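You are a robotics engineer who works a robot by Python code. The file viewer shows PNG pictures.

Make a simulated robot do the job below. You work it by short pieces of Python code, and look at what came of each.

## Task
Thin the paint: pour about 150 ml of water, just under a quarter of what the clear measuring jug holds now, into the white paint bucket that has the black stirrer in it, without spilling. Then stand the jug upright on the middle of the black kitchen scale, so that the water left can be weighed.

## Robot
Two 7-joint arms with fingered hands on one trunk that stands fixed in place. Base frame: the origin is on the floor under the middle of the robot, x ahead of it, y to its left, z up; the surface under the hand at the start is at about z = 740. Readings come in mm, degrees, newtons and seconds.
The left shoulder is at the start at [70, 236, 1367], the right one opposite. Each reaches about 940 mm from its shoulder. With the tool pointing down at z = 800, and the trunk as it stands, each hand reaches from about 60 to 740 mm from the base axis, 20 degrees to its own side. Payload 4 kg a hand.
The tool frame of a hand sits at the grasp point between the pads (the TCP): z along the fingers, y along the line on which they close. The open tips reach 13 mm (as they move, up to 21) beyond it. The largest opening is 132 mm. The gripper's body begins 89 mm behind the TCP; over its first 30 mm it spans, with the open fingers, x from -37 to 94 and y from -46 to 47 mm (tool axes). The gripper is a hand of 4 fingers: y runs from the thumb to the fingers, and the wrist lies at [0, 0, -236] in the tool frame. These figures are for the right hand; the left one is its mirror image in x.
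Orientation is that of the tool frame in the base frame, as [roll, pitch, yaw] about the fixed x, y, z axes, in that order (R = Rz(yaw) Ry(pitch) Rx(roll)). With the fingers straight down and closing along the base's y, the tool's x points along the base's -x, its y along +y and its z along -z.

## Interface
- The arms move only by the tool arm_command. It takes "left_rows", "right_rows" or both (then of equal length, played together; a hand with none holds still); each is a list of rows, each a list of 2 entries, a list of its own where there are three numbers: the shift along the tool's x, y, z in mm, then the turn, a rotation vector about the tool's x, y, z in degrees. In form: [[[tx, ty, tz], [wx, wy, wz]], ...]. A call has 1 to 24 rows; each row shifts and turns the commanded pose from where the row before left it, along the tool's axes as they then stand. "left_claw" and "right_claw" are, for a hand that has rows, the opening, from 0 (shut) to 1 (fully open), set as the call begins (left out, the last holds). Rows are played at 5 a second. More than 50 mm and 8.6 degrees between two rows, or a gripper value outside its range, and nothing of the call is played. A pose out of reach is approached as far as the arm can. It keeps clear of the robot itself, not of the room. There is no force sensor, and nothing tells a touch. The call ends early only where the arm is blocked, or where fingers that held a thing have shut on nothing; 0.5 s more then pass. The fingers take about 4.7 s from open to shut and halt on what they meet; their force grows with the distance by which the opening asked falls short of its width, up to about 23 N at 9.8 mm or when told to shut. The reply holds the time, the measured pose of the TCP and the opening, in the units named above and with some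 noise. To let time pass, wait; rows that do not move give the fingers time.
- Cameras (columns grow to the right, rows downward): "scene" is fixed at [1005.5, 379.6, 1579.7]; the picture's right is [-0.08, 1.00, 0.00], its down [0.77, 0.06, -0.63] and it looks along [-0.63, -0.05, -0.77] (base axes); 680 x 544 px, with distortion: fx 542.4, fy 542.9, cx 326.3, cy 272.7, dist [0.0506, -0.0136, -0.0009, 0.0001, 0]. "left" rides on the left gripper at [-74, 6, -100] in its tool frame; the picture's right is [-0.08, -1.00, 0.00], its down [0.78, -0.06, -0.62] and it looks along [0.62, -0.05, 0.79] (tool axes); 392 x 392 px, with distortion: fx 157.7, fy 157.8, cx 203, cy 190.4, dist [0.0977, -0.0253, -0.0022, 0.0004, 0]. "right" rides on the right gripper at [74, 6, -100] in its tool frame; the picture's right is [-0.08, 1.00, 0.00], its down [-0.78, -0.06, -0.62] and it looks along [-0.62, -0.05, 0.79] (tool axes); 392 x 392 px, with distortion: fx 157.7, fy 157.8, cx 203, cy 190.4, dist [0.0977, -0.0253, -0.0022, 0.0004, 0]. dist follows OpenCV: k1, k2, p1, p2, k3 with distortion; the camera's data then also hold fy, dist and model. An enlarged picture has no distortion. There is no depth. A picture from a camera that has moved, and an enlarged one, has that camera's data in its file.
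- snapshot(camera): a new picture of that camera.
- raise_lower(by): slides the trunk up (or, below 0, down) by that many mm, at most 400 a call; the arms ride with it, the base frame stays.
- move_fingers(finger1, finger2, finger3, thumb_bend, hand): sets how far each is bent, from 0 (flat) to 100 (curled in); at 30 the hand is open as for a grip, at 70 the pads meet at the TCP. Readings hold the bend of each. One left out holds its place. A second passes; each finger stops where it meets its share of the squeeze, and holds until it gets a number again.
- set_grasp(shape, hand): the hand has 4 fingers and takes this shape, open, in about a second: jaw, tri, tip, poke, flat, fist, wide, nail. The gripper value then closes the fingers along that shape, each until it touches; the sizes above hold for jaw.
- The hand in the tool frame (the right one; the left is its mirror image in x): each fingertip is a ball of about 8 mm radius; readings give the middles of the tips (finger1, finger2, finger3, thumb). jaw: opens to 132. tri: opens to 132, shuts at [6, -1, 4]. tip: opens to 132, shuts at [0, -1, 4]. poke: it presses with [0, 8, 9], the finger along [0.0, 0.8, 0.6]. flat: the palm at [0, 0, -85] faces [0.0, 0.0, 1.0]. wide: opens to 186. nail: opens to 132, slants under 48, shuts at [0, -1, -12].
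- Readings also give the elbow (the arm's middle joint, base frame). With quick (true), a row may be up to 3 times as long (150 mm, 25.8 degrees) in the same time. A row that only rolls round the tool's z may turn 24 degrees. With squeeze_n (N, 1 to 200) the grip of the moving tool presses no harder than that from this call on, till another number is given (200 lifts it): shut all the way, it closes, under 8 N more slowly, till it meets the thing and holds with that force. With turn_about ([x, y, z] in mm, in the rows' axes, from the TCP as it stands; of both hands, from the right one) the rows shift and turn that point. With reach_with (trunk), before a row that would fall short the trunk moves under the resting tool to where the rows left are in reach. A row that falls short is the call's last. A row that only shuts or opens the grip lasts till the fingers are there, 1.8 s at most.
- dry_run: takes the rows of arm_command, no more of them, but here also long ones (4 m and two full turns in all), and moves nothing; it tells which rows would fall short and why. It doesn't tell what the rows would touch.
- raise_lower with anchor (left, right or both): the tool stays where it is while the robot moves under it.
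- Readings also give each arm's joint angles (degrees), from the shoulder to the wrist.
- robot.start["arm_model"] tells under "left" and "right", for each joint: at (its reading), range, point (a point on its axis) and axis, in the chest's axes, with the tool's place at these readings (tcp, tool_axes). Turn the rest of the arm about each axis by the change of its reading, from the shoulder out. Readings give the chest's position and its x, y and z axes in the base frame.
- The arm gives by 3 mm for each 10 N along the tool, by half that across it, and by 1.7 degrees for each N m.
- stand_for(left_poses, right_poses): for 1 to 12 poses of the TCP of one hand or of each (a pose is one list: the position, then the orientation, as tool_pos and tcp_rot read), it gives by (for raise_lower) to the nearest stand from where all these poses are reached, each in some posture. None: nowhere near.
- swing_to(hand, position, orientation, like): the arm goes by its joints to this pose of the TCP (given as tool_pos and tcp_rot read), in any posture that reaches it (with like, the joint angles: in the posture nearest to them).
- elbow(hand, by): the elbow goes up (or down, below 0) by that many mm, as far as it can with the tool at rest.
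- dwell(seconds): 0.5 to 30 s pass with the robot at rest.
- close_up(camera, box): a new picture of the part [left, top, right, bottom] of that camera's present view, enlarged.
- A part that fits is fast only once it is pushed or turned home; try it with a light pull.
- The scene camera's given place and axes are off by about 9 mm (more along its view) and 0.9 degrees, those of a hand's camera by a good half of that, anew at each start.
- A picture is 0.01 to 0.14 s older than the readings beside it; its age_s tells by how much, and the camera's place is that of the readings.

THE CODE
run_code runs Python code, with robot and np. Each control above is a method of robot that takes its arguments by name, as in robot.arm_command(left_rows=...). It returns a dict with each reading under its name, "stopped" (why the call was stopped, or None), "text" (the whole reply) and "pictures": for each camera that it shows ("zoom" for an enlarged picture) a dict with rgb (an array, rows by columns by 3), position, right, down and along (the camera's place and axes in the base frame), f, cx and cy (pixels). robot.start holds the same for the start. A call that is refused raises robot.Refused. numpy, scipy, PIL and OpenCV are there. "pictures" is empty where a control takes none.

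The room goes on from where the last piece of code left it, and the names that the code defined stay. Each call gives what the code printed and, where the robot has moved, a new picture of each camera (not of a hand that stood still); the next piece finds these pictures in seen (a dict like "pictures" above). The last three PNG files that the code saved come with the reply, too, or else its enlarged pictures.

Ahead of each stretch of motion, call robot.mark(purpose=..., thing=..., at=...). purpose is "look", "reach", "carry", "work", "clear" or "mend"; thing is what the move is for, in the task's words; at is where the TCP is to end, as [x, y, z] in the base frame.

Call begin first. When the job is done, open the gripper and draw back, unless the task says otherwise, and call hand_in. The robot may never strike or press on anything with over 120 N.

Request:
begin()

```text
The code runs in /workdir/runs/start0.
time_s: 0.0
left_tool_pos: [365.5, 382.6, 1137.5]
left_tcp_rot: [-179.9, 0.0, -179.9]
left_finger_gap: 131.6
left_shape: jaw
left_bend: [30.0, 30.0, 30.0, 30.0]
left_fingertips: [[-23.0, 74.1, 5.4], [0.2, 73.6, 4.8], [22.9, 73.8, 4.8], [-0.1, -75.6, 4.2]]
left_joint angles: [-10.3, 120.2, 10.8, 133.7, -67.8, 20.1, -126.6]
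left_elbow: [132.7, 536.9, 1536.5]
right_tool_pos: [553.0, 94.4, 1141.8]
right_tcp_rot: [-179.9, -0.1, -180.0]
right_finger_gap: 132.1
right_shape: jaw
right_bend: [30.0, 30.0, 30.0, 30.0]
right_fingertips: [[22.9, 73.7, 4.4], [-0.1, 73.7, 5.1], [-22.8, 73.6, 4.8], [-0.3, -74.8, 3.5]]
right_joint angles: [116.8, -10.4, -116.6, 69.5, -69.3, 35.4, 80.2]
right_elbow: [378.8, -142.9, 1505.6]
trunk travel left (down, up): [-846.0, 94.0]
chest position: [3.5, 2.8, 1367.3]
chest axes: [[1.0, 0.0004, -0.0031], [-0.0004, 1.0, -0.0021], [0.0031, 0.0021, 1.0]]
at 0 s; pictures: scene, right, left
```

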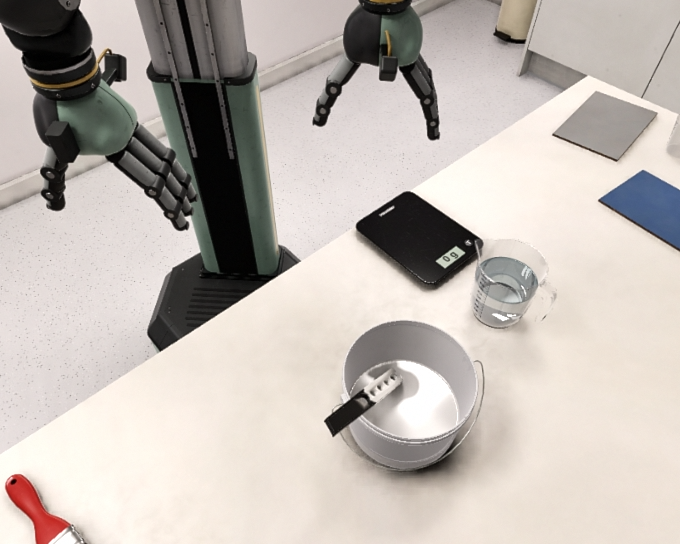

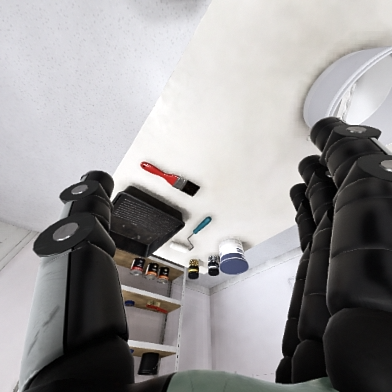

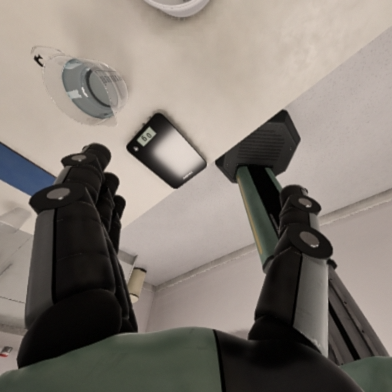

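```python
import numpy as np, cv2
from PIL import Image
print(robot.start.keys())
for k,v in robot.start['pictures'].items():
    print(k,{a:b for a,b in v.items() if a!='rgb'})
print(robot.start['arm_model'])
def save(p,n): Image.fromarray(p['rgb']).save(n)
Z={}
r=robot.close_up(camera='scene',box=[455,225,575,345]); print(r['text']); Z['jug']=r['pictures']['zoom']; save(Z['jug'],'a.png')
r=robot.close_up(camera='scene',box=[310,300,500,490]); Z['bucket']=r['pictures']['zoom']; save(Z['bucket'],'b.png')
r=robot.close_up(camera='left',box=[20,25,140,145]); Z['ljug']=r['pictures']['zoom']; save(Z['ljug'],'c.png')
for k,v in Z.items():
    print(k,v['rgb'].shape,{a:b for a,b in v.items() if a!='rgb'})
```

```text
dict_keys(['stopped', 'text', 'time_s', 'left_tool_pos', 'left_tcp_rot', 'left_finger_gap', 'left_shape', 'left_bend', 'left_fingertips', 'left_joint angles', 'left_elbow', 'right_tool_pos', 'right_tcp_rot', 'right_finger_gap', 'right_shape', 'right_bend', 'right_fingertips', 'right_joint angles', 'right_elbow', 'trunk travel left (down, up)', 'chest position', 'chest axes', 'pictures', 'arm_model'])
scene {'position': array([1005.5,  379.6, 1579.7]), 'right': array([-0.0831,  0.9965,  0.    ]), 'down': array([ 0.7706,  0.0643, -0.6341]), 'along': array([-0.6319, -0.0527, -0.7732]), 'f': 542.4, 'cx': 326.3, 'cy': 272.7, 'fy': 542.9, 'dist': array([ 0.0506, -0.0136, -0.0009,  0.0001,  0.    ]), 'model': 'radial', 'age_s': 0.074}
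right {'position': array([ 479.8,   99.4, 1243.1]), 'right': array([ 0.0755,  0.9972, -0.0011]), 'down': array([ 0.7862, -0.0589,  0.6151]), 'along': array([ 0.6132, -0.0472, -0.7885]), 'f': 157.7, 'cx': 203.0, 'cy': 190.4, 'fy': 157.8, 'dist': array([ 0.0977, -0.0253, -0.0022,  0.0004,  0.    ]), 'model': 'radial', 'age_s': 0.075}
left {'position': array([ 440.3,  388.2, 1238.4]), 'right': array([ 0.0774, -0.997 ,  0.0015]), 'down': array([-0.7851, -0.0601,  0.6165]), 'along': array([-0.6145, -0.0488, -0.7875]), 'f': 157.7, 'cx': 203.0, 'cy': 190.4, 'fy': 157.8, 'dist': array([ 0.0977, -0.0253, -0.0022,  0.0004,  0.    ]), 'model': 'radial', 'age_s': 0.09}
{'left': {'at': [-10.3, 120.2, 10.8, 133.67, -67.83, 20.15, -126.63], 'range': [[-66.0, 170.0], [-23.0, 147.0], [-147.0, 147.0], [2.0, 144.0], [-84.0, 84.0], [-115.0, 115.0], [-172.0, 172.0]], 'point': [[65.7, 159.4, 0.8], [65.7, 232.7, 1.0], [74.9, 322.6, 52.8], [127.7, 529.6, 173.2], [335.9, 361.0, 85.4], [358.0, 377.4, 11.9], [358.3, 377.6, -43.1]], 'axis': [[0.0, -1.0, -0.0021], [0.9845, 0.0004, -0.1757], [-0.0884, -0.8632, -0.4971], [0.0353, 0.496, -0.8676], [-0.7513, -0.5593, -0.3504], [-0.597, 0.8022, -0.0007], [-0.0055, -0.0032, 1.0]], 'slides': [False, False, False, False, False, False, False], 'tcp': [359.3, 378.2, -224.5], 'tool_axes': [[-1.0, -0.0005, -0.0055], [-0.0005, 1.0, 0.0032], [0.0055, 0.0032, -1.0]]}, 'right': {'at': [116.85, -10.44, -116.59, 69.49, -69.31, 35.45, 80.2], 'range': [[-66.0, 170.0], [-23.0, 147.0], [-147.0, 147.0], [2.0, 144.0], [-84.0, 84.0], [-115.0, 115.0], [-172.0, 172.0]], 'point': [[65.7, -165.1, 0.1], [65.7, -238.4, 0.0], [157.0, -219.6, 46.6], [371.9, -148.1, 140.6], [498.5, 96.2, 79.3], [543.7, 88.7, 15.6], [544.0, 88.8, -39.4]], 'axis': [[0.0, -1.0, -0.0021], [0.4544, 0.0019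, -0.8908], [0.8761, 0.1802, 0.4472], [-0.4785, 0.4385, 0.7607], [0.7999, -0.1397, 0.5837], [0.1697, 0.9855, 0.0032], [0.0051, 0.0023, -1.0]], 'slides': [False, False, False, False, False, False, False], 'tcp': [544.9, 89.2, -220.7], 'tool_axes': [[-1.0, -0.0005, -0.0051], [-0.0005, 1.0, 0.0023], [0.0051, 0.0023, -1.0]]}}
4.56 times; it has an f, cx and cy of its own
jug (545, 680, 3) {'position': array([1005.5,  379.6, 1579.7]), 'right': array([-0.0831,  0.9965,  0.    ]), 'down': array([ 0.7706,  0.0643, -0.6341]), 'along': array([-0.6319, -0.0527, -0.7732]), 'f': 2475.4, 'cx': -514.7, 'cy': 216.7, 'age_s': 0.074}
bucket (545, 680, 3) {'position': array([1005.5,  379.6, 1579.7]), 'right': array([-0.0831,  0.9965,  0.    ]), 'down': array([ 0.7706,  0.0643, -0.6341]), 'along': array([-0.6319, -0.0527, -0.7732]), 'f': 1569.9, 'cx': 113.4, 'cy': -78.9, 'age_s': 0.074}
ljug (392, 392, 3) {'position': array([ 440.3,  388.2, 1238.4]), 'right': array([ 0.0774, -0.997 ,  0.0015]), 'down': array([-0.7851, -0.0601,  0.6165]), 'along': array([-0.6145, -0.0488, -0.7875]), 'f': 556.0, 'cx': 597.2, 'cy': 538.5, 'age_s': 0.09}
at 0 s; pictures: a.png, b.png, c.png
```

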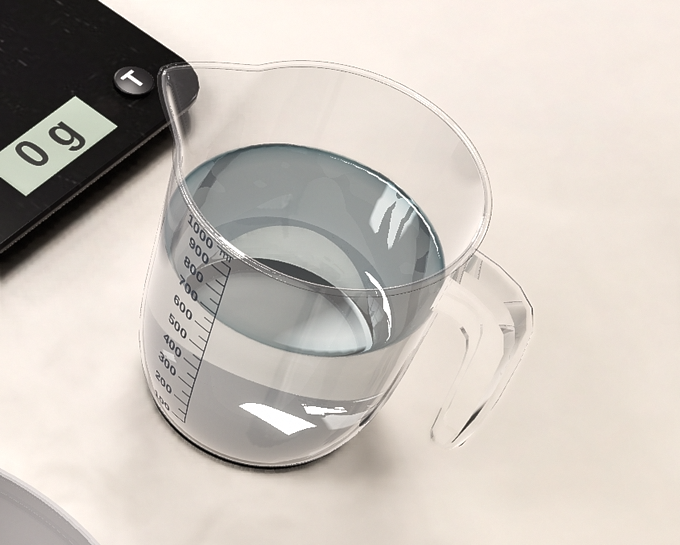

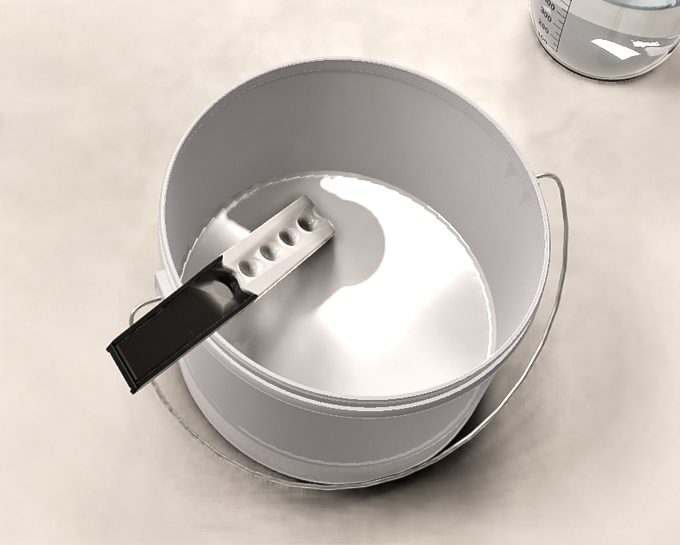

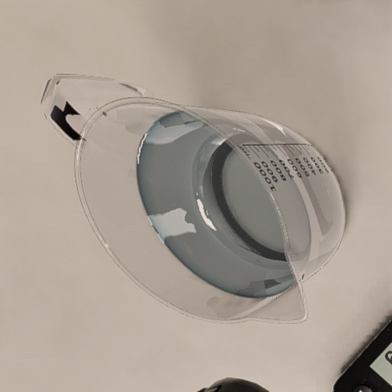

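```python
r=robot.close_up(camera='scene',box=[345,180,495,300]); Z['scale']=r['pictures']['zoom']; save(Z['scale'],'a.png')
r=robot.close_up(camera='left',box=[115,95,220,200]); Z['lscale']=r['pictures']['zoom']
Image.fromarray(Z['lscale']['rgb']).resize((784,784),Image.LANCZOS).save('b.png')
Image.fromarray(Z['ljug']['rgb']).resize((1176,1176),Image.LANCZOS).save('c.png')
```

```text
at 0 s; pictures: a.png, b.png, c.png
```

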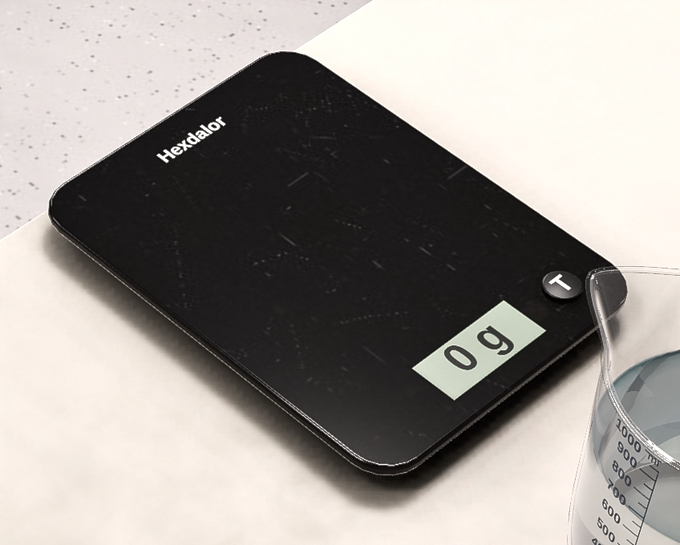

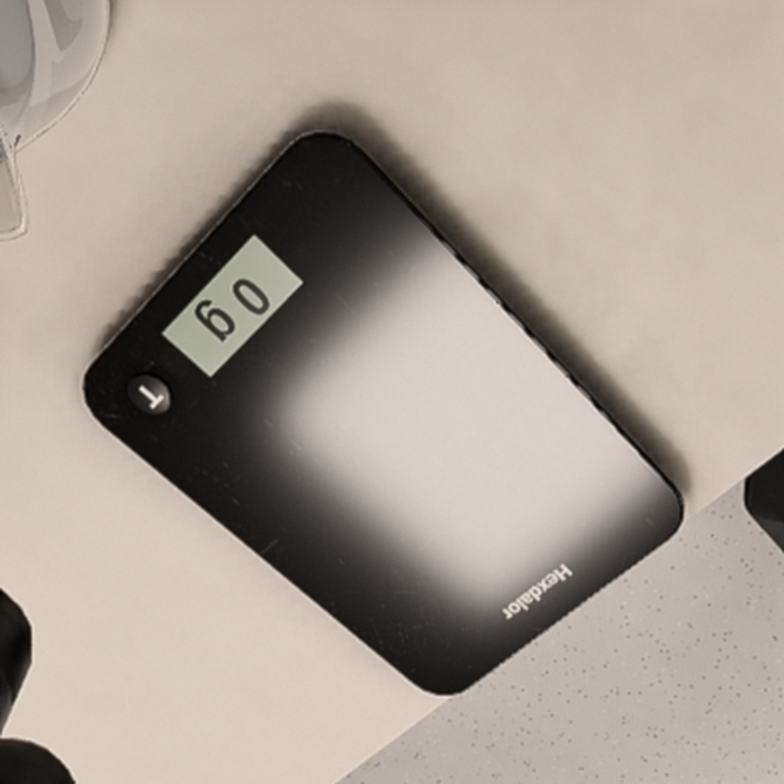

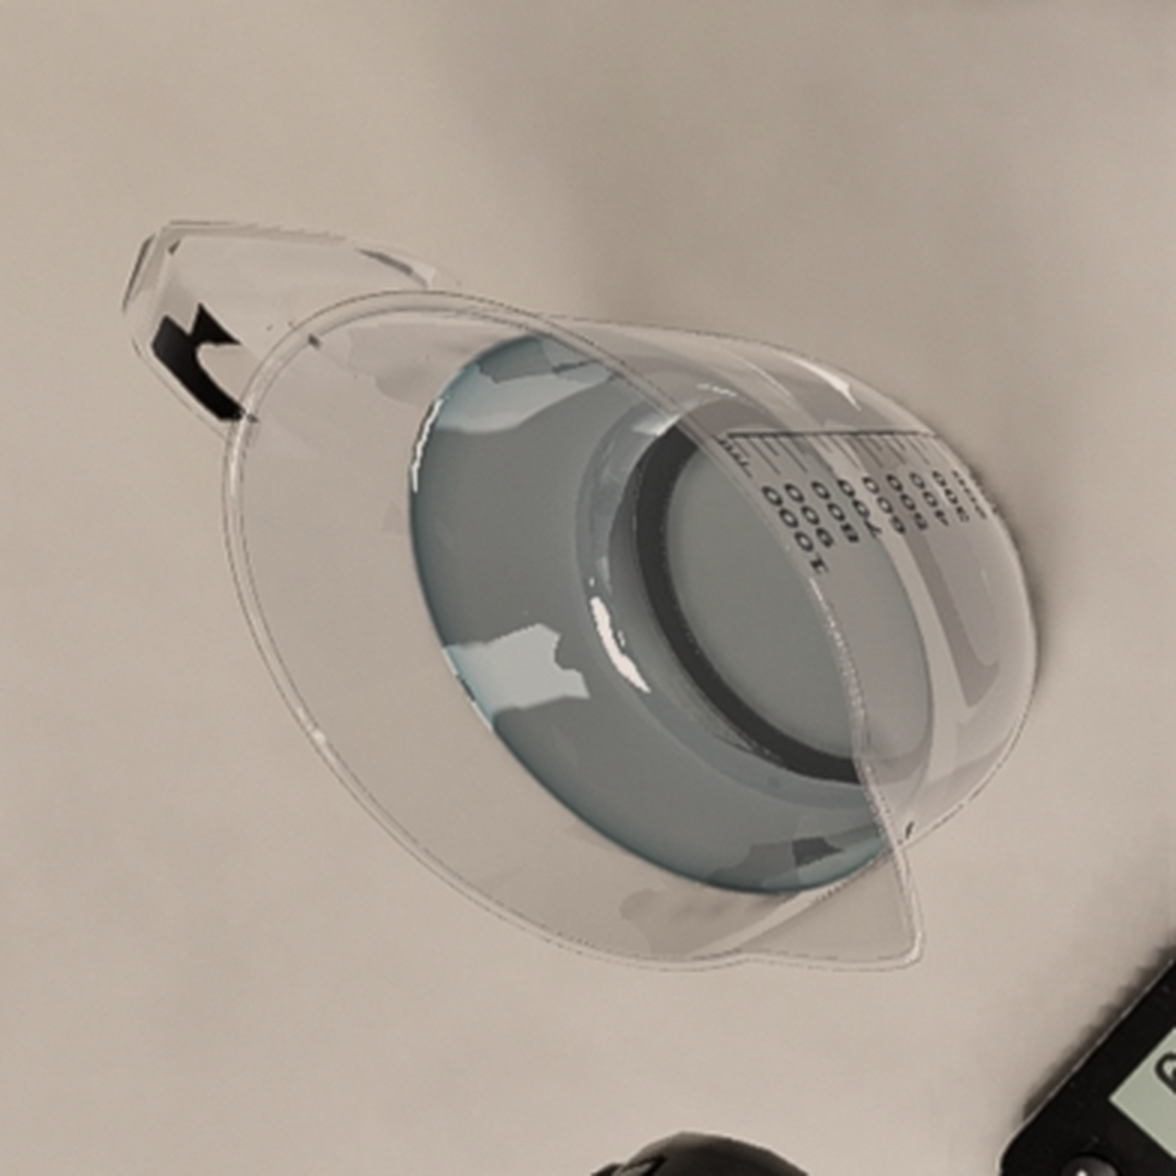

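```python
from scipy.spatial.transform import Rotation as Rot
from scipy.optimize import least_squares
np.set_printoptions(precision=1,suppress=True,linewidth=160)
def ray(c,uv):
    u,v=uv
    fx=c['f'];fy=c.get('fy',fx)
    if 'dist' in c:
        K=np.array([[fx,0,c['cx']],[0,fy,c['cy']],[0,0,1]])
        x,y=cv2.undistortPoints(np.array([[[u,v]]],float),K,np.array(c['dist']))[0,0]
    else: x,y=(u-c['cx'])/fx,(v-c['cy'])/fy
    d=x*np.array(c['right'])+y*np.array(c['down'])+np.array(c['along'])
    return np.array(c['position'],float),d/np.linalg.norm(d)
def proj(c,P):
    P=np.atleast_2d(P)-np.array(c['position'])
    x=P@c['right'];y=P@c['down'];z=P@c['along']
    x=x/z;y=y/z
    if 'dist' in c:
        k1,k2,p1,p2,k3=c['dist'];r2=x*x+y*y
        s=1+k1*r2+k2*r2**2+k3*r2**3
        x,y=x*s+2*p1*x*y+p2*(r2+2*x*x),y*s+p1*(r2+2*y*y)+2*p2*x*y
    return np.stack([c['f']*x+c['cx'],c.get('fy',c['f'])*y+c['cy']],1)
def onz(c,uv,z):
    o,d=ray(c,uv);return o+d*(z-o[2])/d[2]
def tri(*obs):
    A=np.zeros((3,3));b=np.zeros(3);R=[]
    for c,uv in obs:
        o,d=ray(c,uv);M=np.eye(3)-np.outer(d,d);A+=M;b+=M@o;R.append((o,M))
    P=np.linalg.solve(A,b)
    return P,[round(float(np.linalg.norm(M@(P-o))),1) for o,M in R]
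def up(uv,k): return (np.array(uv,float)+0.5)/k-0.5
pairs=[((412,368),(302,282)),((503,301),(211,376)),((546,331),(162,332)),((454,400),(255,235)),((561,283),(151,396))]
for a,b in pairs:
    print(tri((Z['scale'],a),(Z['lscale'],up(b,2))))
print('spout',tri((Z['jug'],(163,67)),(Z['ljug'],up((917,963),3))))
print('1000 line',tri((Z['jug'],(230,268)),(Z['ljug'],up((730,433),3))))
print('100 line',tri((Z['jug'],(184,422)),(Z['ljug'],up((940,436),3))))
print('handle corner',tri((Z['jug'],(533,310)),(Z['ljug'],up((150,240),3))))
print('handle end',tri((Z['jug'],(447,445)),(Z['ljug'],up((440,285),3))))
print('H',tri((Z['scale'],(163,157)),(Z['lscale'],up((565,571),2))))
print('r',tri((Z['scale'],(223,122)),(Z['lscale'],up((507,613),2))))
```

```text
(array([249.5, 537. , 711.8]), [9.9, 9.9])
(array([199.1, 584.3, 705.3]), [9.0, 9.0])
(array([219.5, 602.4, 708. ]), [9.1, 9.1])
(array([267.9, 555. , 712. ]), [10.1, 10.1])
(array([187.4, 612.7, 707.1]), [8.7, 8.7])
spout (array([301.3, 591. , 836. ]), [7.6, 7.6])
1000 line (array([402.5, 606.3, 833. ]), [9.2, 9.2])
100 line (array([396.6, 611.5, 722.7]), [10.7, 10.7])
handle corner (array([422.4, 710.2, 837. ]), [15.1, 15.1])
handle end (array([417.9, 710. , 746.6]), [10.3, 10.3])
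H (array([111.1, 419. , 706.8]), [10.7, 10.7])
r (array([ 75.8, 449.6, 698.1]), [10.7, 10.7])
at 0 s; pictures: none, as the robot has not moved
```

```python
r=robot.close_up(camera='scene',box=[300,40,450,160]); Z['lh']=r['pictures']['zoom']; save(Z['lh'],'a.png')
r=robot.close_up(camera='scene',box=[30,110,210,245]); Z['rh']=r['pictures']['zoom']; save(Z['rh'],'b.png')
def Rm(rpy): return Rot.from_euler('xyz',rpy,degrees=True).as_matrix()
S=robot.start
def tips(S,h):
    return np.array(S[h+'_tool_pos'])+np.array(S[h+'_fingertips'])@Rm(S[h+'_tcp_rot']).T
def overlay(c,pts=(),lines=(),name='a.png',k=2,rad=None):
    im=cv2.resize(c['rgb'],None,fx=k,fy=k,interpolation=cv2.INTER_CUBIC).copy()
    cols=[(255,0,0),(0,160,0),(0,0,255),(255,0,255),(255,140,0),(0,200,200)]
    for i,P in enumerate(pts):
        uv=(proj(c,P)[0]+0.5)*k-0.5
        rr=3 if rad is None else rad*c['f']*k/((P-c['position'])@c['along'])
        if np.all(np.abs(uv)<1e4): cv2.circle(im,tuple((uv*16).astype(int)),int(rr*16),(255,0,0),1,cv2.LINE_AA,4)
    for i,L in enumerate(lines):
        uv=(proj(c,L)+0.5)*k-0.5
        cv2.polylines(im,[(np.clip(uv,-2e4,2e4)*16).astype(np.int32)],False,cols[i%6],1,cv2.LINE_AA,4)
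    Image.fromarray(im).save(name)
overlay(Z['lh'],tips(S,'left'),name='a.png',rad=8)
overlay(Z['rh'],tips(S,'right'),name='b.png',rad=8)
overlay(S['pictures']['left'],tips(S,'left'),name='c.png',rad=8,k=3)
print(tips(S,'left'),tips(S,'right'))
```

```text
[[ 388.4  456.7 1132. ]
 [ 365.2  456.2 1132.6]
 [ 342.5  456.4 1132.6]
 [ 365.7  307.  1133.4]] [[ 530.1  168.1 1137.3]
 [ 553.1  168.1 1136.6]
 [ 575.8  168.  1136.8]
 [ 553.3   19.6 1138.4]]
at 0 s; pictures: a.png, b.png, c.png
```

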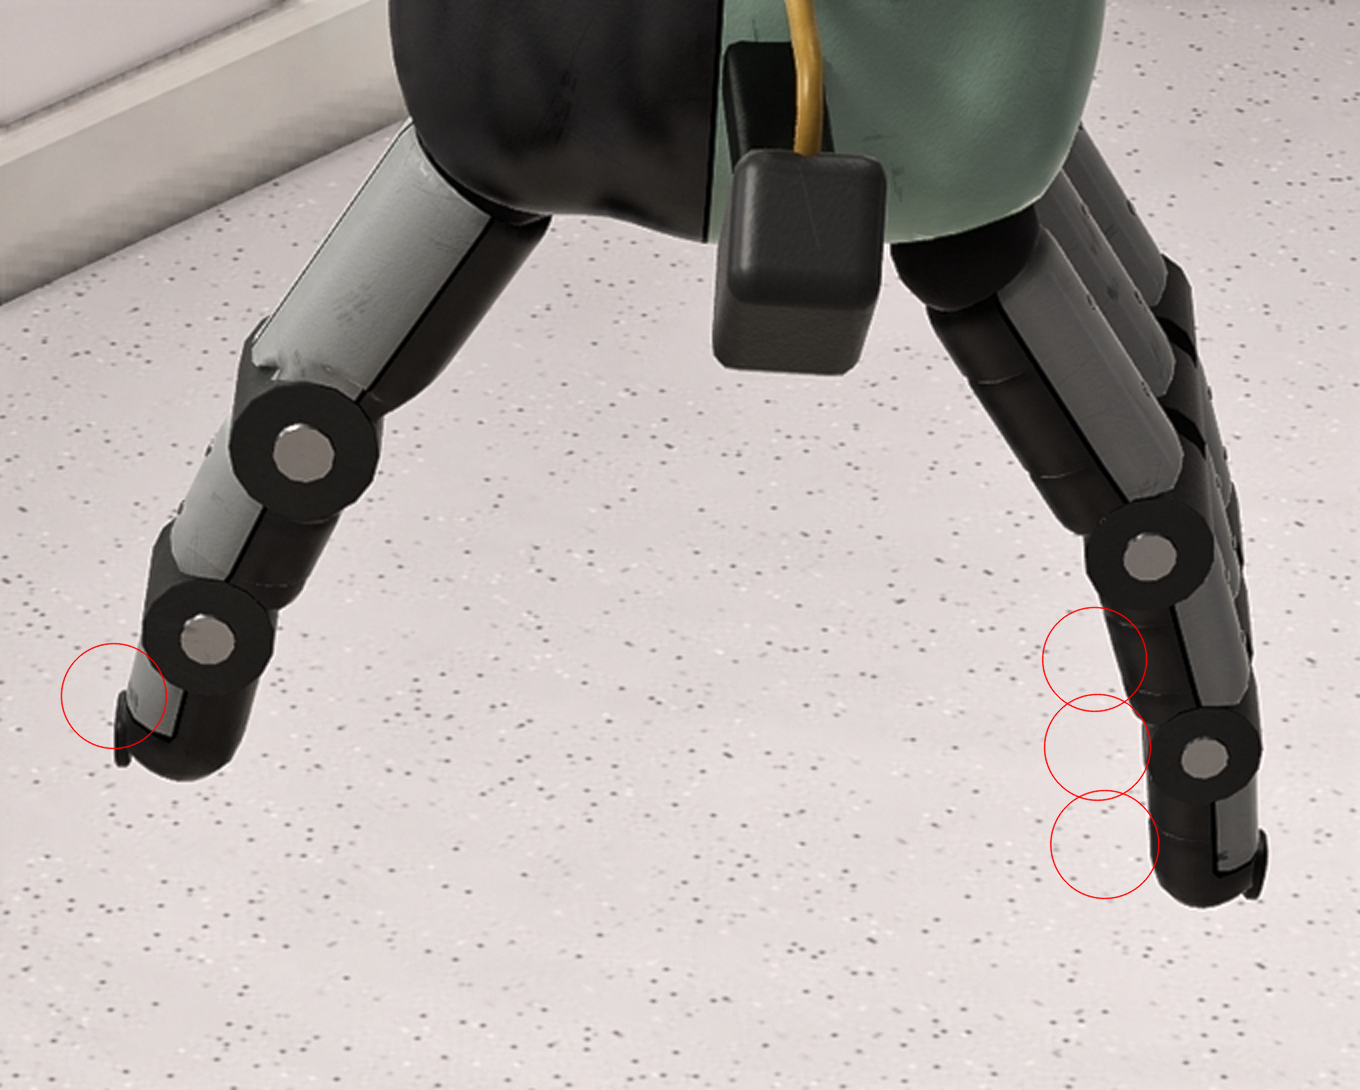

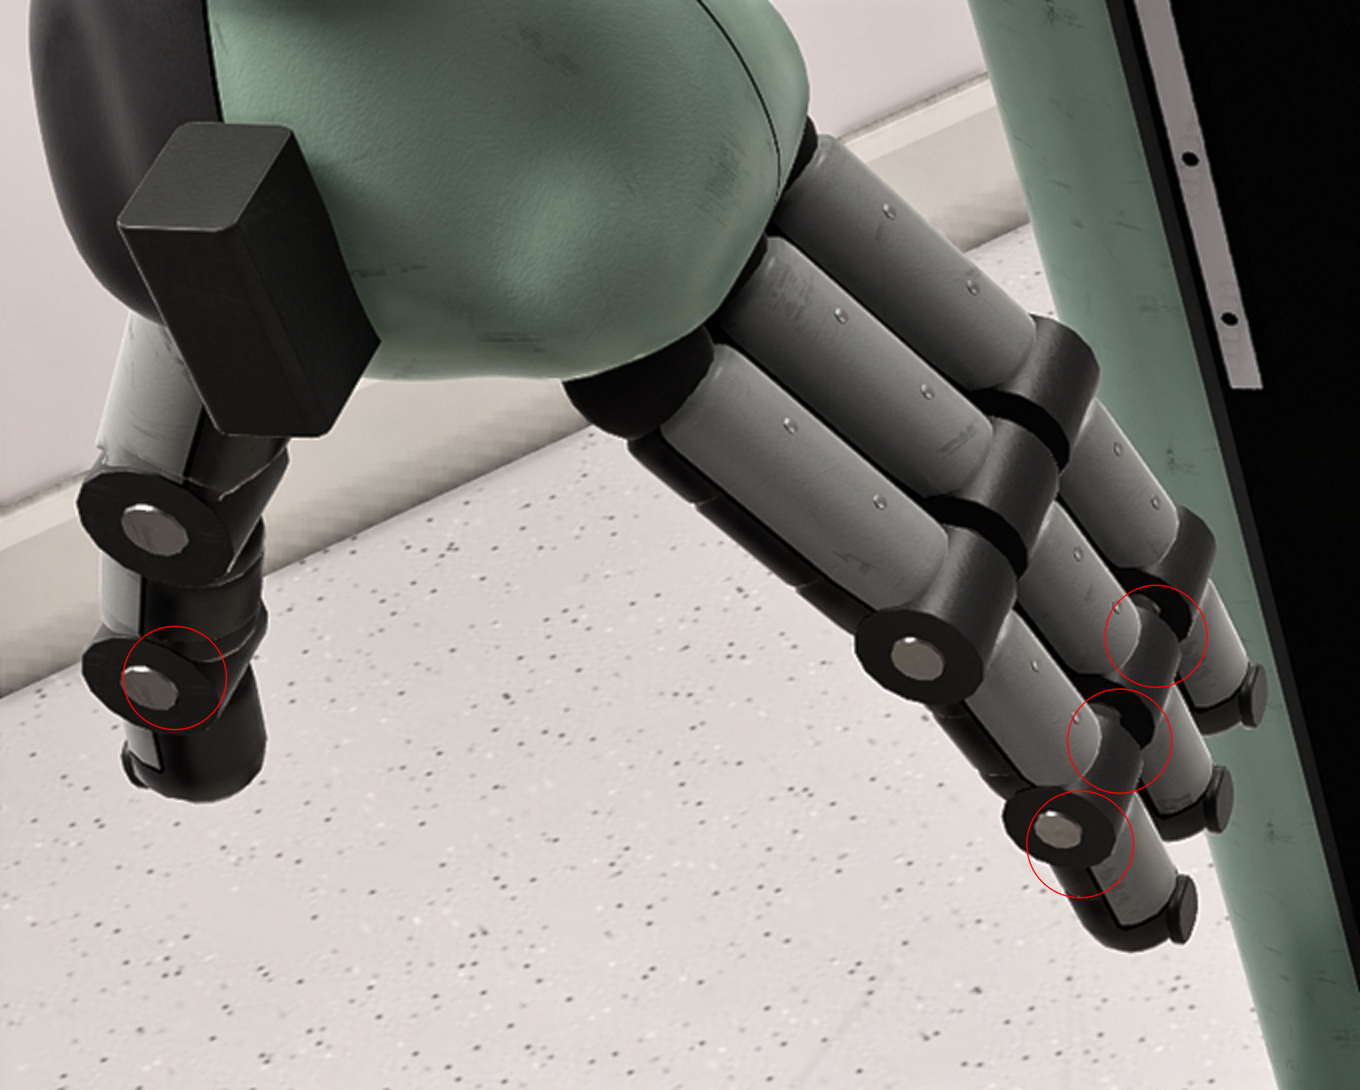

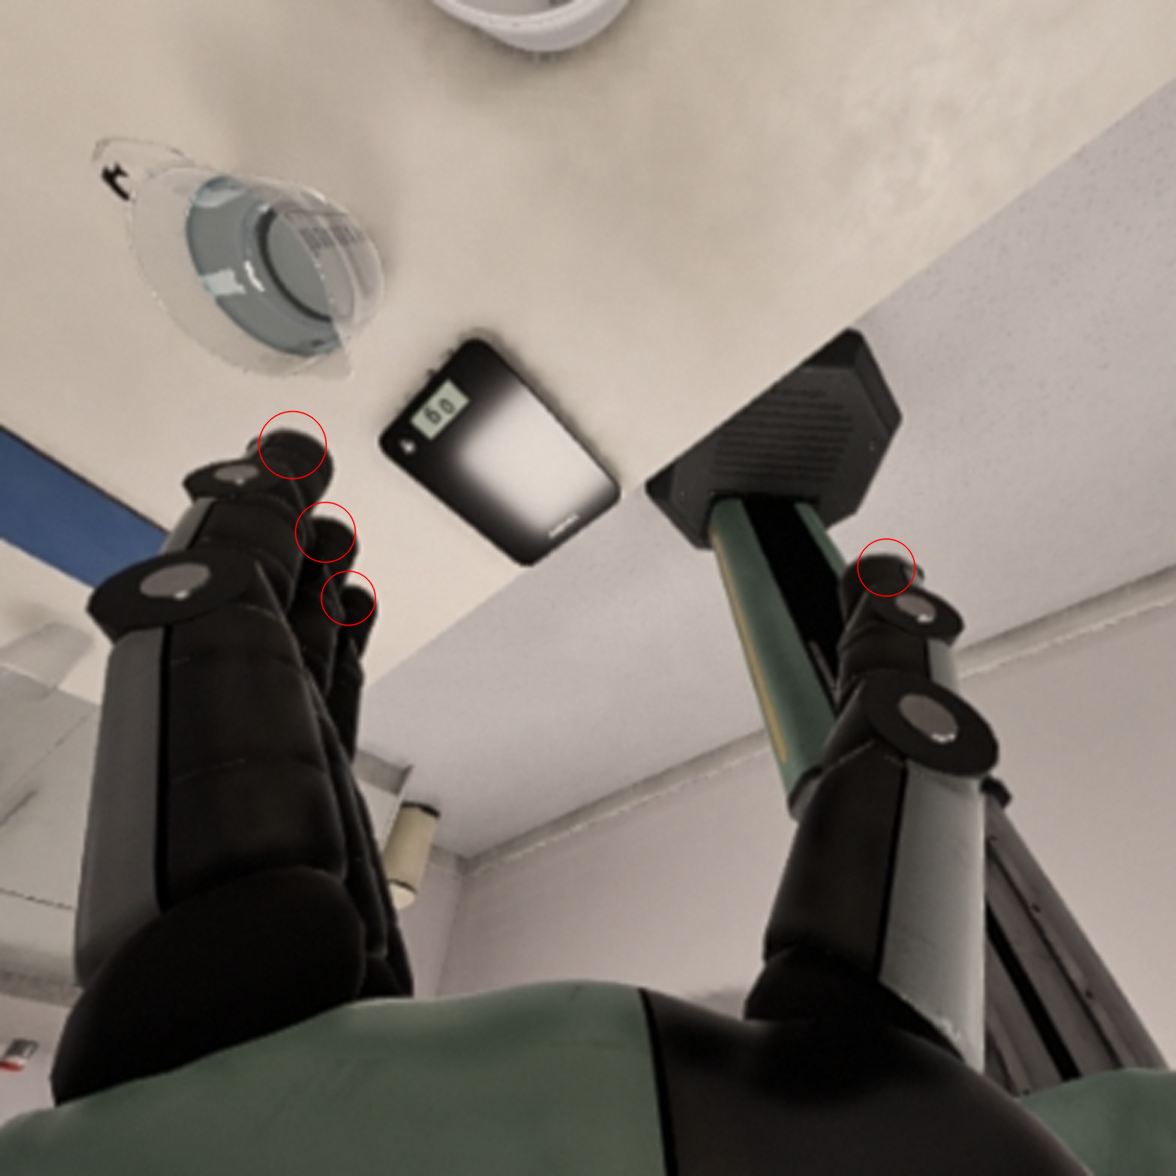

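```python
def zoom(cam,box,key,name=None,k=1):
    r=robot.close_up(camera=cam,box=box); Z[key]=r['pictures']['zoom']
    if name: Image.fromarray(cv2.resize(Z[key]['rgb'],None,fx=k,fy=k,interpolation=cv2.INTER_CUBIC)).save(name)
zoom('scene',[0,450,120,544],'brush','a.png')
zoom('right',[132,140,208,216],'rbrush','b.png',2)
overlay(S['pictures']['right'],tips(S,'right'),name='c.png',rad=8,k=3)
```

```text
at 0 s; pictures: a.png, b.png, c.png
```

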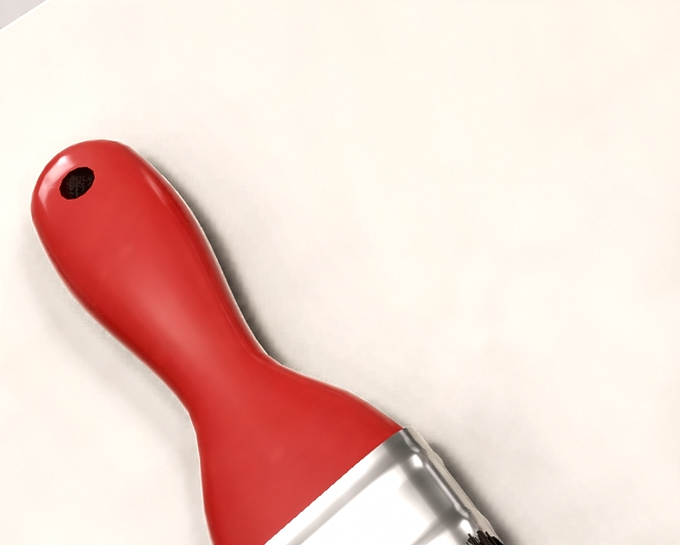

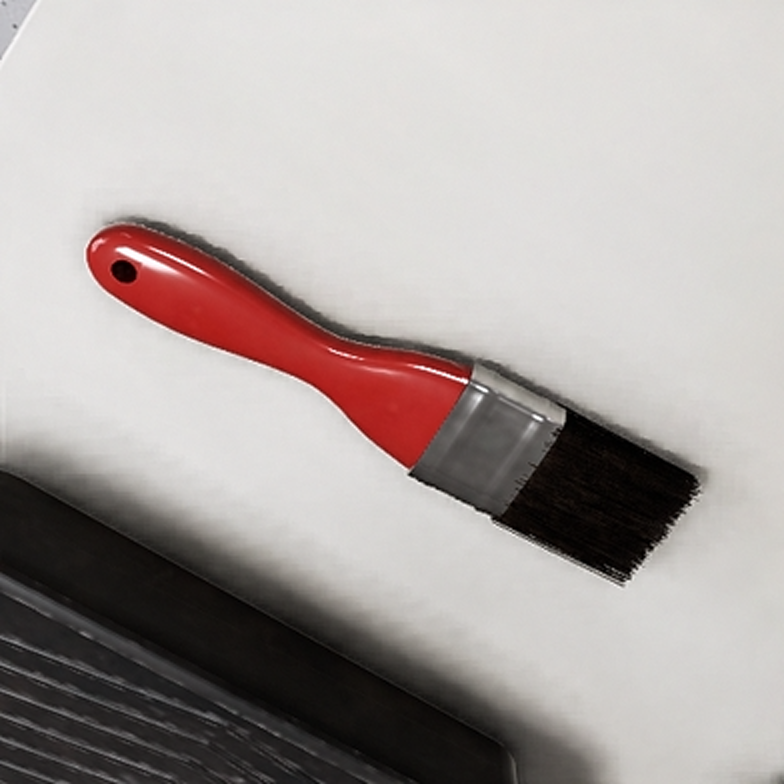

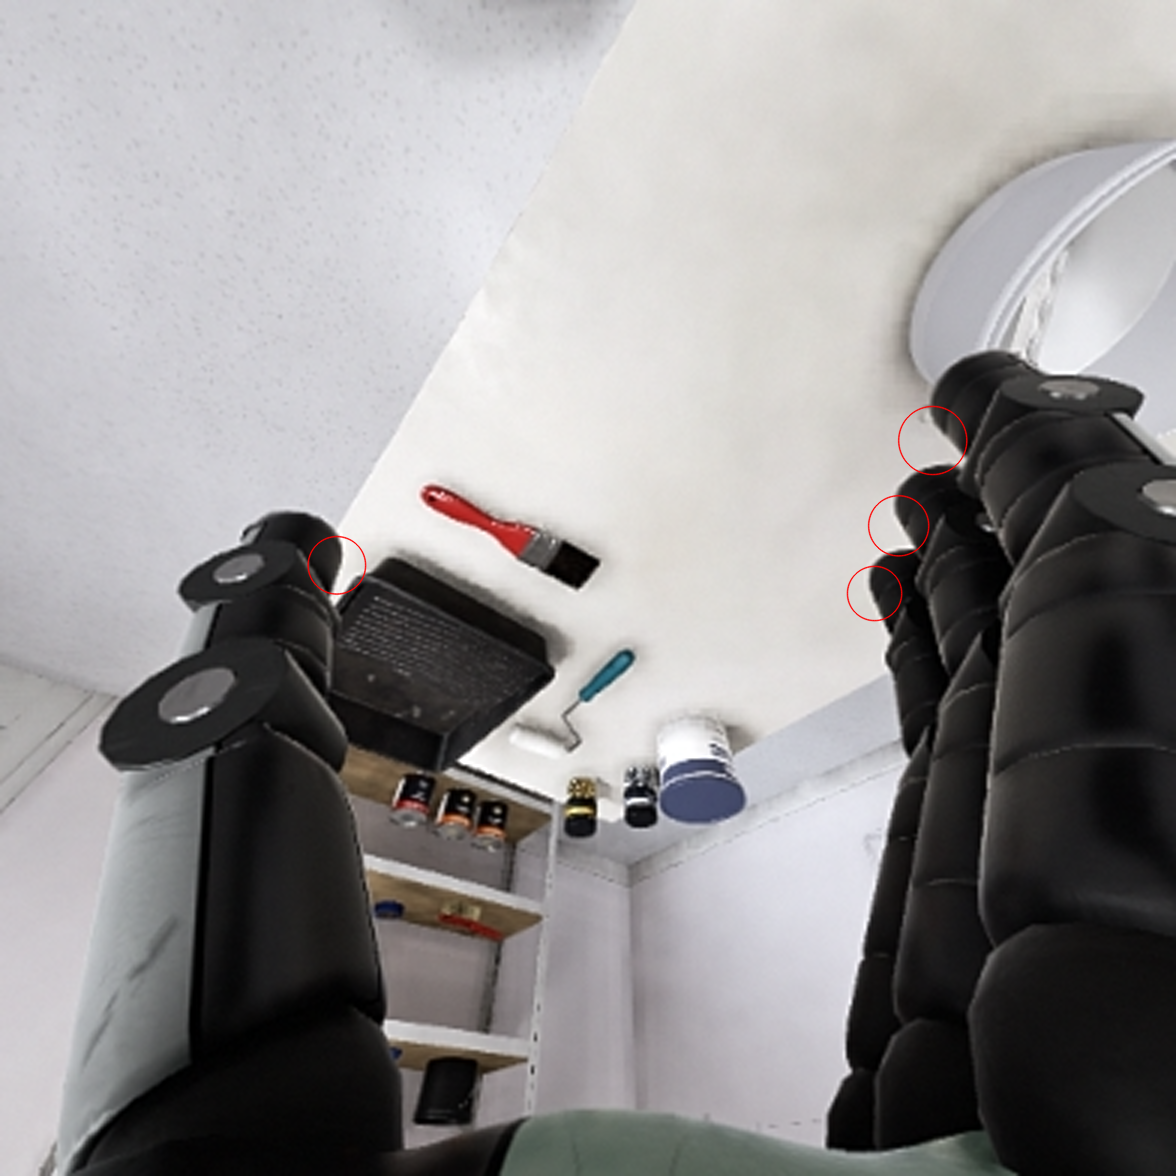

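```python
zoom('scene',[140,225,310,360],'base','a.png',2)
zoom('left',[208,100,308,200],'lbase','b.png',3)
zoom('right',[292,40,392,140],'rbucket','c.png',2)
```

```text
at 0 s; pictures: a.png, b.png, c.png
```

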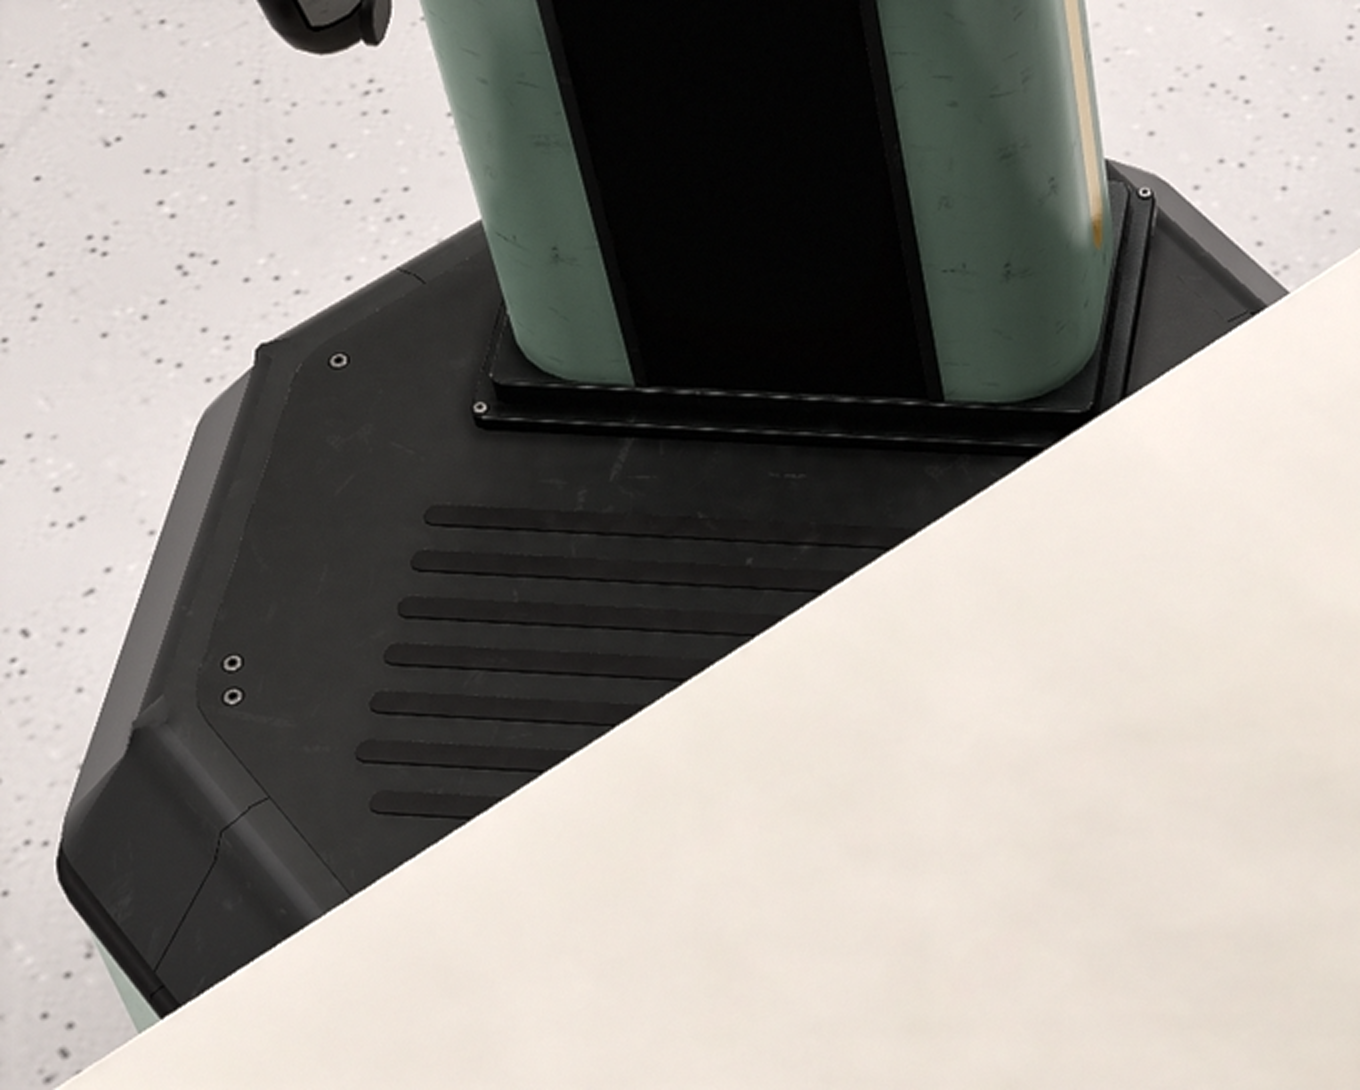

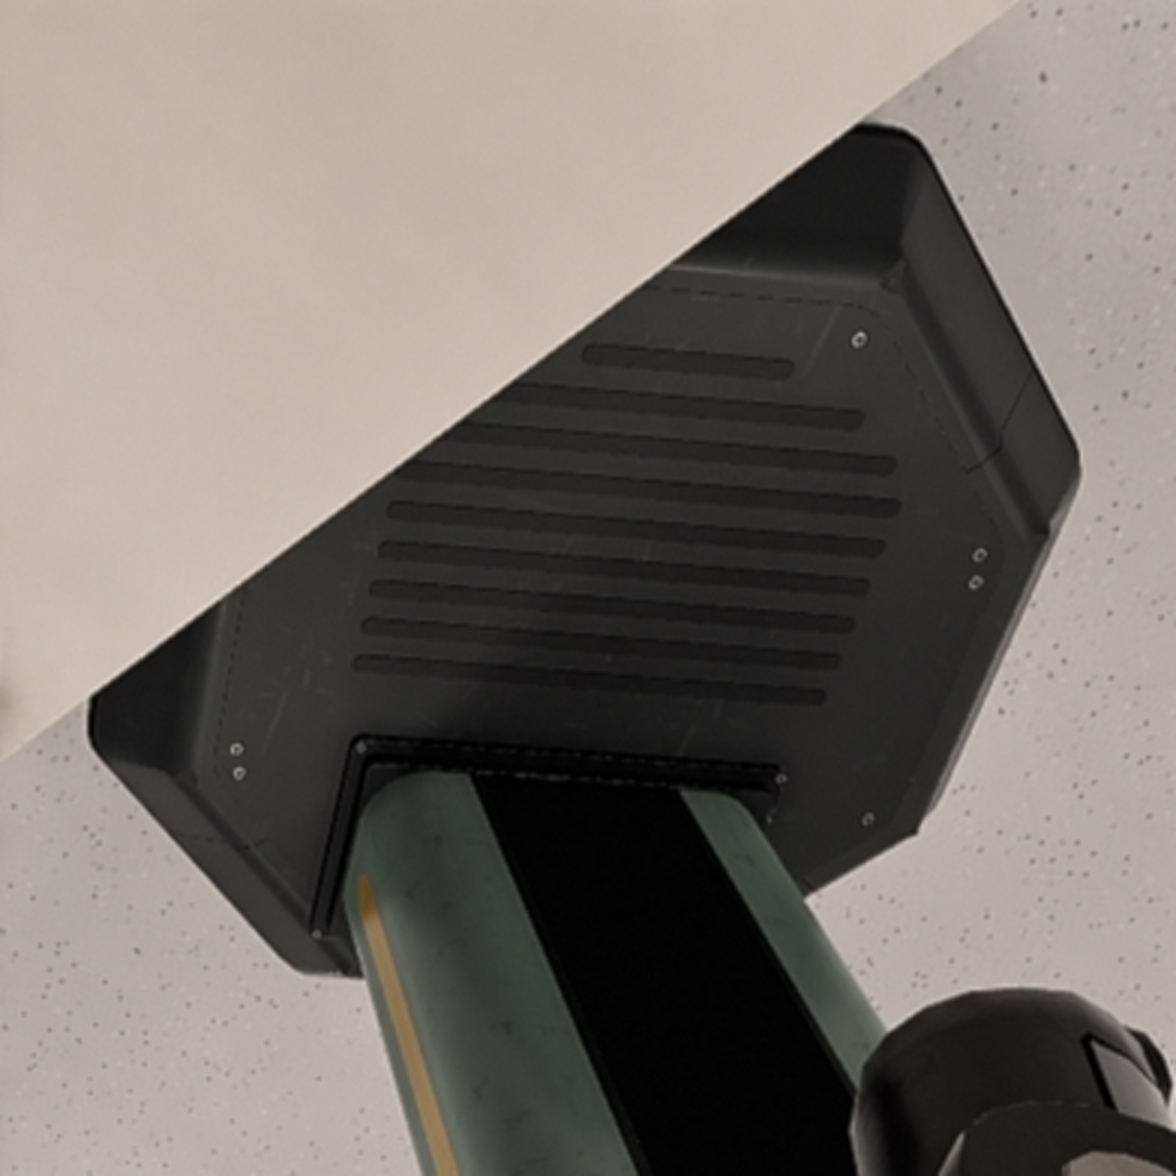

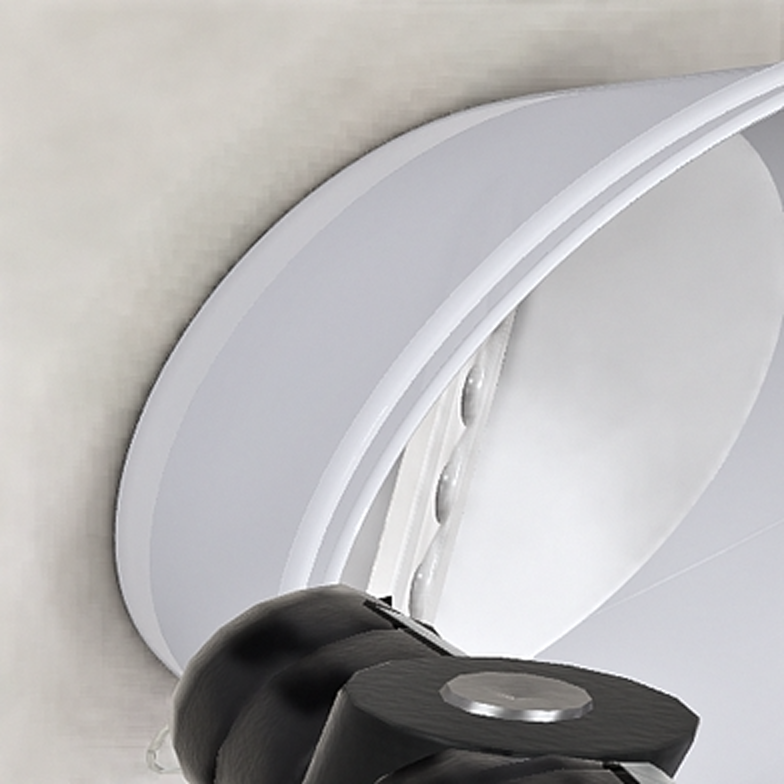

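```python
Z['S0']=S['pictures']['scene'];Z['L0']=S['pictures']['left'];Z['R0']=S['pictures']['right']
camof={'jug':0,'bucket':0,'scale':0,'lh':0,'rh':0,'brush':0,'base':0,'S0':0,'ljug':1,'lscale':1,'lbase':1,'L0':1,'rbrush':2,'rbucket':2,'R0':2}
def corr(c,p):
    M=np.stack([c['right'],c['down'],c['along']],1)
    U,_,Vt=np.linalg.svd(M);M=U@Vt
    d=dict(c);d['position']=np.array(c['position'])+M@p[:3]
    M2=M@Rot.from_rotvec(p[3:6],degrees=True).as_matrix()
    d['right'],d['down'],d['along']=M2.T
    return d
tl=tips(S,'left');tr=tips(S,'right')
known=[('lh',up((186,722),2),tl[3],1),('lh',up((1203,855),2),tl[0],1),
 ('rh',up((203,742),2),tr[3],1),('rh',up((1128,897),2),tr[2],1),('rh',up((1172,787),2),tr[1],1),('rh',up((1208,684),2),tr[0],1),
 ('L0',up((297,464),3),tl[0],1),('L0',up((327,546),3),tl[1],1),('L0',up((350,611),3),tl[2],1),('L0',up((877,585),3),tl[3],1),
 ('R0',up((978,392),3),tr[0],2),('R0',up((930,500),3),tr[1],2),('R0',up((899,578),3),tr[2],2),('R0',up((303,548),3),tr[3],2)]
free={}
for i,(a,b) in enumerate(pairs): free['d%d'%i]=[('scale',a),('lscale',up(b,2))]
free['spout']=[('jug',(163,67)),('ljug',up((917,963),3))]
free['l1000']=[('jug',(230,268)),('ljug',up((730,433),3))]
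free['H']=[('scale',(163,157)),('lscale',up((565,571),2))]
free['s1']=[('base',up((232,696),2)),('lbase',up((979,554),3))]
free['s2']=[('base',up((232,662),2)),('lbase',up((976,582),3))]
free['s3']=[('base',up((338,359),2)),('lbase',up((868,819),3))]
free['s4']=[('base',up((480,407),2)),('lbase',up((781,778),3))]
free['s5']=[('base',up((1144,192),2)),('lbase',up((316,934),3))]
free['b1']=[('brush',(77,182.5)),('rbrush',up((124,271),2))]
free['b2']=[('brush',(404,429)),('rbrush',up((471,379),2))]
mirror=[('s1','lbase',up((236,749),3)),('s2','lbase',up((239,773),3)),('s4','lbase',up((361,747),3))]
def bundle(extra=None):
    names=list(free)
    X0=np.concatenate([np.zeros(18)]+[tri(*[(Z[k],uv) for k,uv in free[n]])[0] for n in names])
    def mmres(c,uv,P):
        return (proj(c,P)[0]-uv)*((P-c['position'])@c['along'])/c['f']
    def f(x):
        C={k:corr(Z[k],x[6*camof[k]:6*camof[k]+6]) for k in camof}
        P={n:x[18+3*i:21+3*i] for i,n in enumerate(names)}
        r=[x[:6]/[7,7,14,.7,.7,.7],x[6:12]/[4,4,9,.4,.4,.4],x[12:18]/[4,4,9,.4,.4,.4]]
        for k,uv,Q,s in known: r.append(mmres(C[k],uv,Q)/s)
        for n in names:
            for k,uv in free[n]: r.append(mmres(C[k],np.array(uv),P[n])/0.5)
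        for n,k,uv in mirror: r.append(mmres(C[k],uv,P[n]*[1,-1,1])/1.0)
        r.append([(P['s1'][2]-P['s3'][2])/1,(P['s4'][2]-P['s5'][2])/1,(P['s4'][1]+P['s5'][1])/1,(P['H'][2]-P['d0'][2])/1,(P['d2'][2]-P['d0'][2])/1])
        if extra: r.append(extra(C,P))
        return np.concatenate(r)
    o=least_squares(f,X0,loss='soft_l1')
    print(o.cost);print(np.round(o.x[:18].reshape(3,6),2).tolist())
    cov=np.sqrt(np.diag(np.linalg.inv(o.jac.T@o.jac)))
    for i,n in enumerate(names): print(n,o.x[18+3*i:21+3*i],cov[18+3*i:21+3*i])
    print(o.fun)
    return o.x[:18].reshape(3,6)
CP=bundle()
def C(k): return corr(Z[k],CP[camof[k]])
```

```text
297.510667170118
[[-8.03, 12.23, 26.31, 1.61, -0.77, 1.79], [0.74, -2.44, -2.88, 0.15, -0.01, 0.84], [1.27, 4.04, 12.31, -0.28, -0.43, -0.02]]
d0 [276.3 511.2 760.5] [2.5 1.9 3.1]
d1 [234.5 553.4 759.7] [2.8 2.2 3.4]
d2 [252.4 570.1 760.3] [2.6 2.2 3.1]
d3 [292.6 527.9 758.6] [2.5 2.  3. ]
d4 [225.3 578.8 762.5] [2.8 2.3 3.5]
spout [323.5 563.3 869.8] [1.9 1.8 2.6]
l1000 [414.7 578.4 860.2] [1.7 1.7 2.2]
H [149.5 404.9 761. ] [3.5 1.6 3.3]
s1 [  72.9 -193.5  284.8] [7.5 2.2 9.6]
s2 [  57.3 -198.   284.6] [7.6 1.7 9.8]
s3 [ -89.2 -193.2  285.4] [8.7 2.2 9.7]
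s4 [ -49.  -119.3  309.2] [ 8.3  1.4 10. ]
s5 [-171.1  118.9  308.9] [ 9.   1.4 10. ]
b1 [ 738.9 -119.3  772.1] [2.7 4.  6.7]
b2 [790.6 -15.7 768.8] [2.6 3.  6.3]
[  -1.1    1.7    1.9    2.3   -1.1    2.6    0.2   -0.6   -0.3    0.4   -0.     2.1    0.3    1.     1.4   -0.7   -1.1   -0.    -0.2   -1.     1.4   -4.
   -0.5    2.5    0.9   -0.1    0.     0.5   -0.2   -0.    -0.2    0.1    0.4    0.4    0.4   -0.1    0.    -3.3   -0.2    0.6    0.2   -0.     0.3   -0.1
    0.4   -0.4   -0.2   -0.3   -0.2   -0.2   -0.3    0.1   -0.3    0.1   -0.6    0.    -0.6    0.1   -0.5    0.1   -0.5    0.1   -0.6    0.3   -0.6    0.3
    0.7   -0.4    0.7   -0.3    0.    -0.     0.    -0.     0.4    1.     0.4    0.7   -0.7   -0.3   -0.1    0.5   -1.5   -0.1   -0.7    0.5   -0.1    2.5
   -0.1    1.3    6.6   -0.5    0.4   -5.7    5.2   -0.7    1.2   -0.5    0.     0.    -0.     0.     0.1    0.    -0.1    0.1    9.5 -123.5    0.9 -122.7
   -2.     1.6   -0.5    0.3   -0.5    0.5   -0.2]
at 0 s; pictures: none, as the robot has not moved
```

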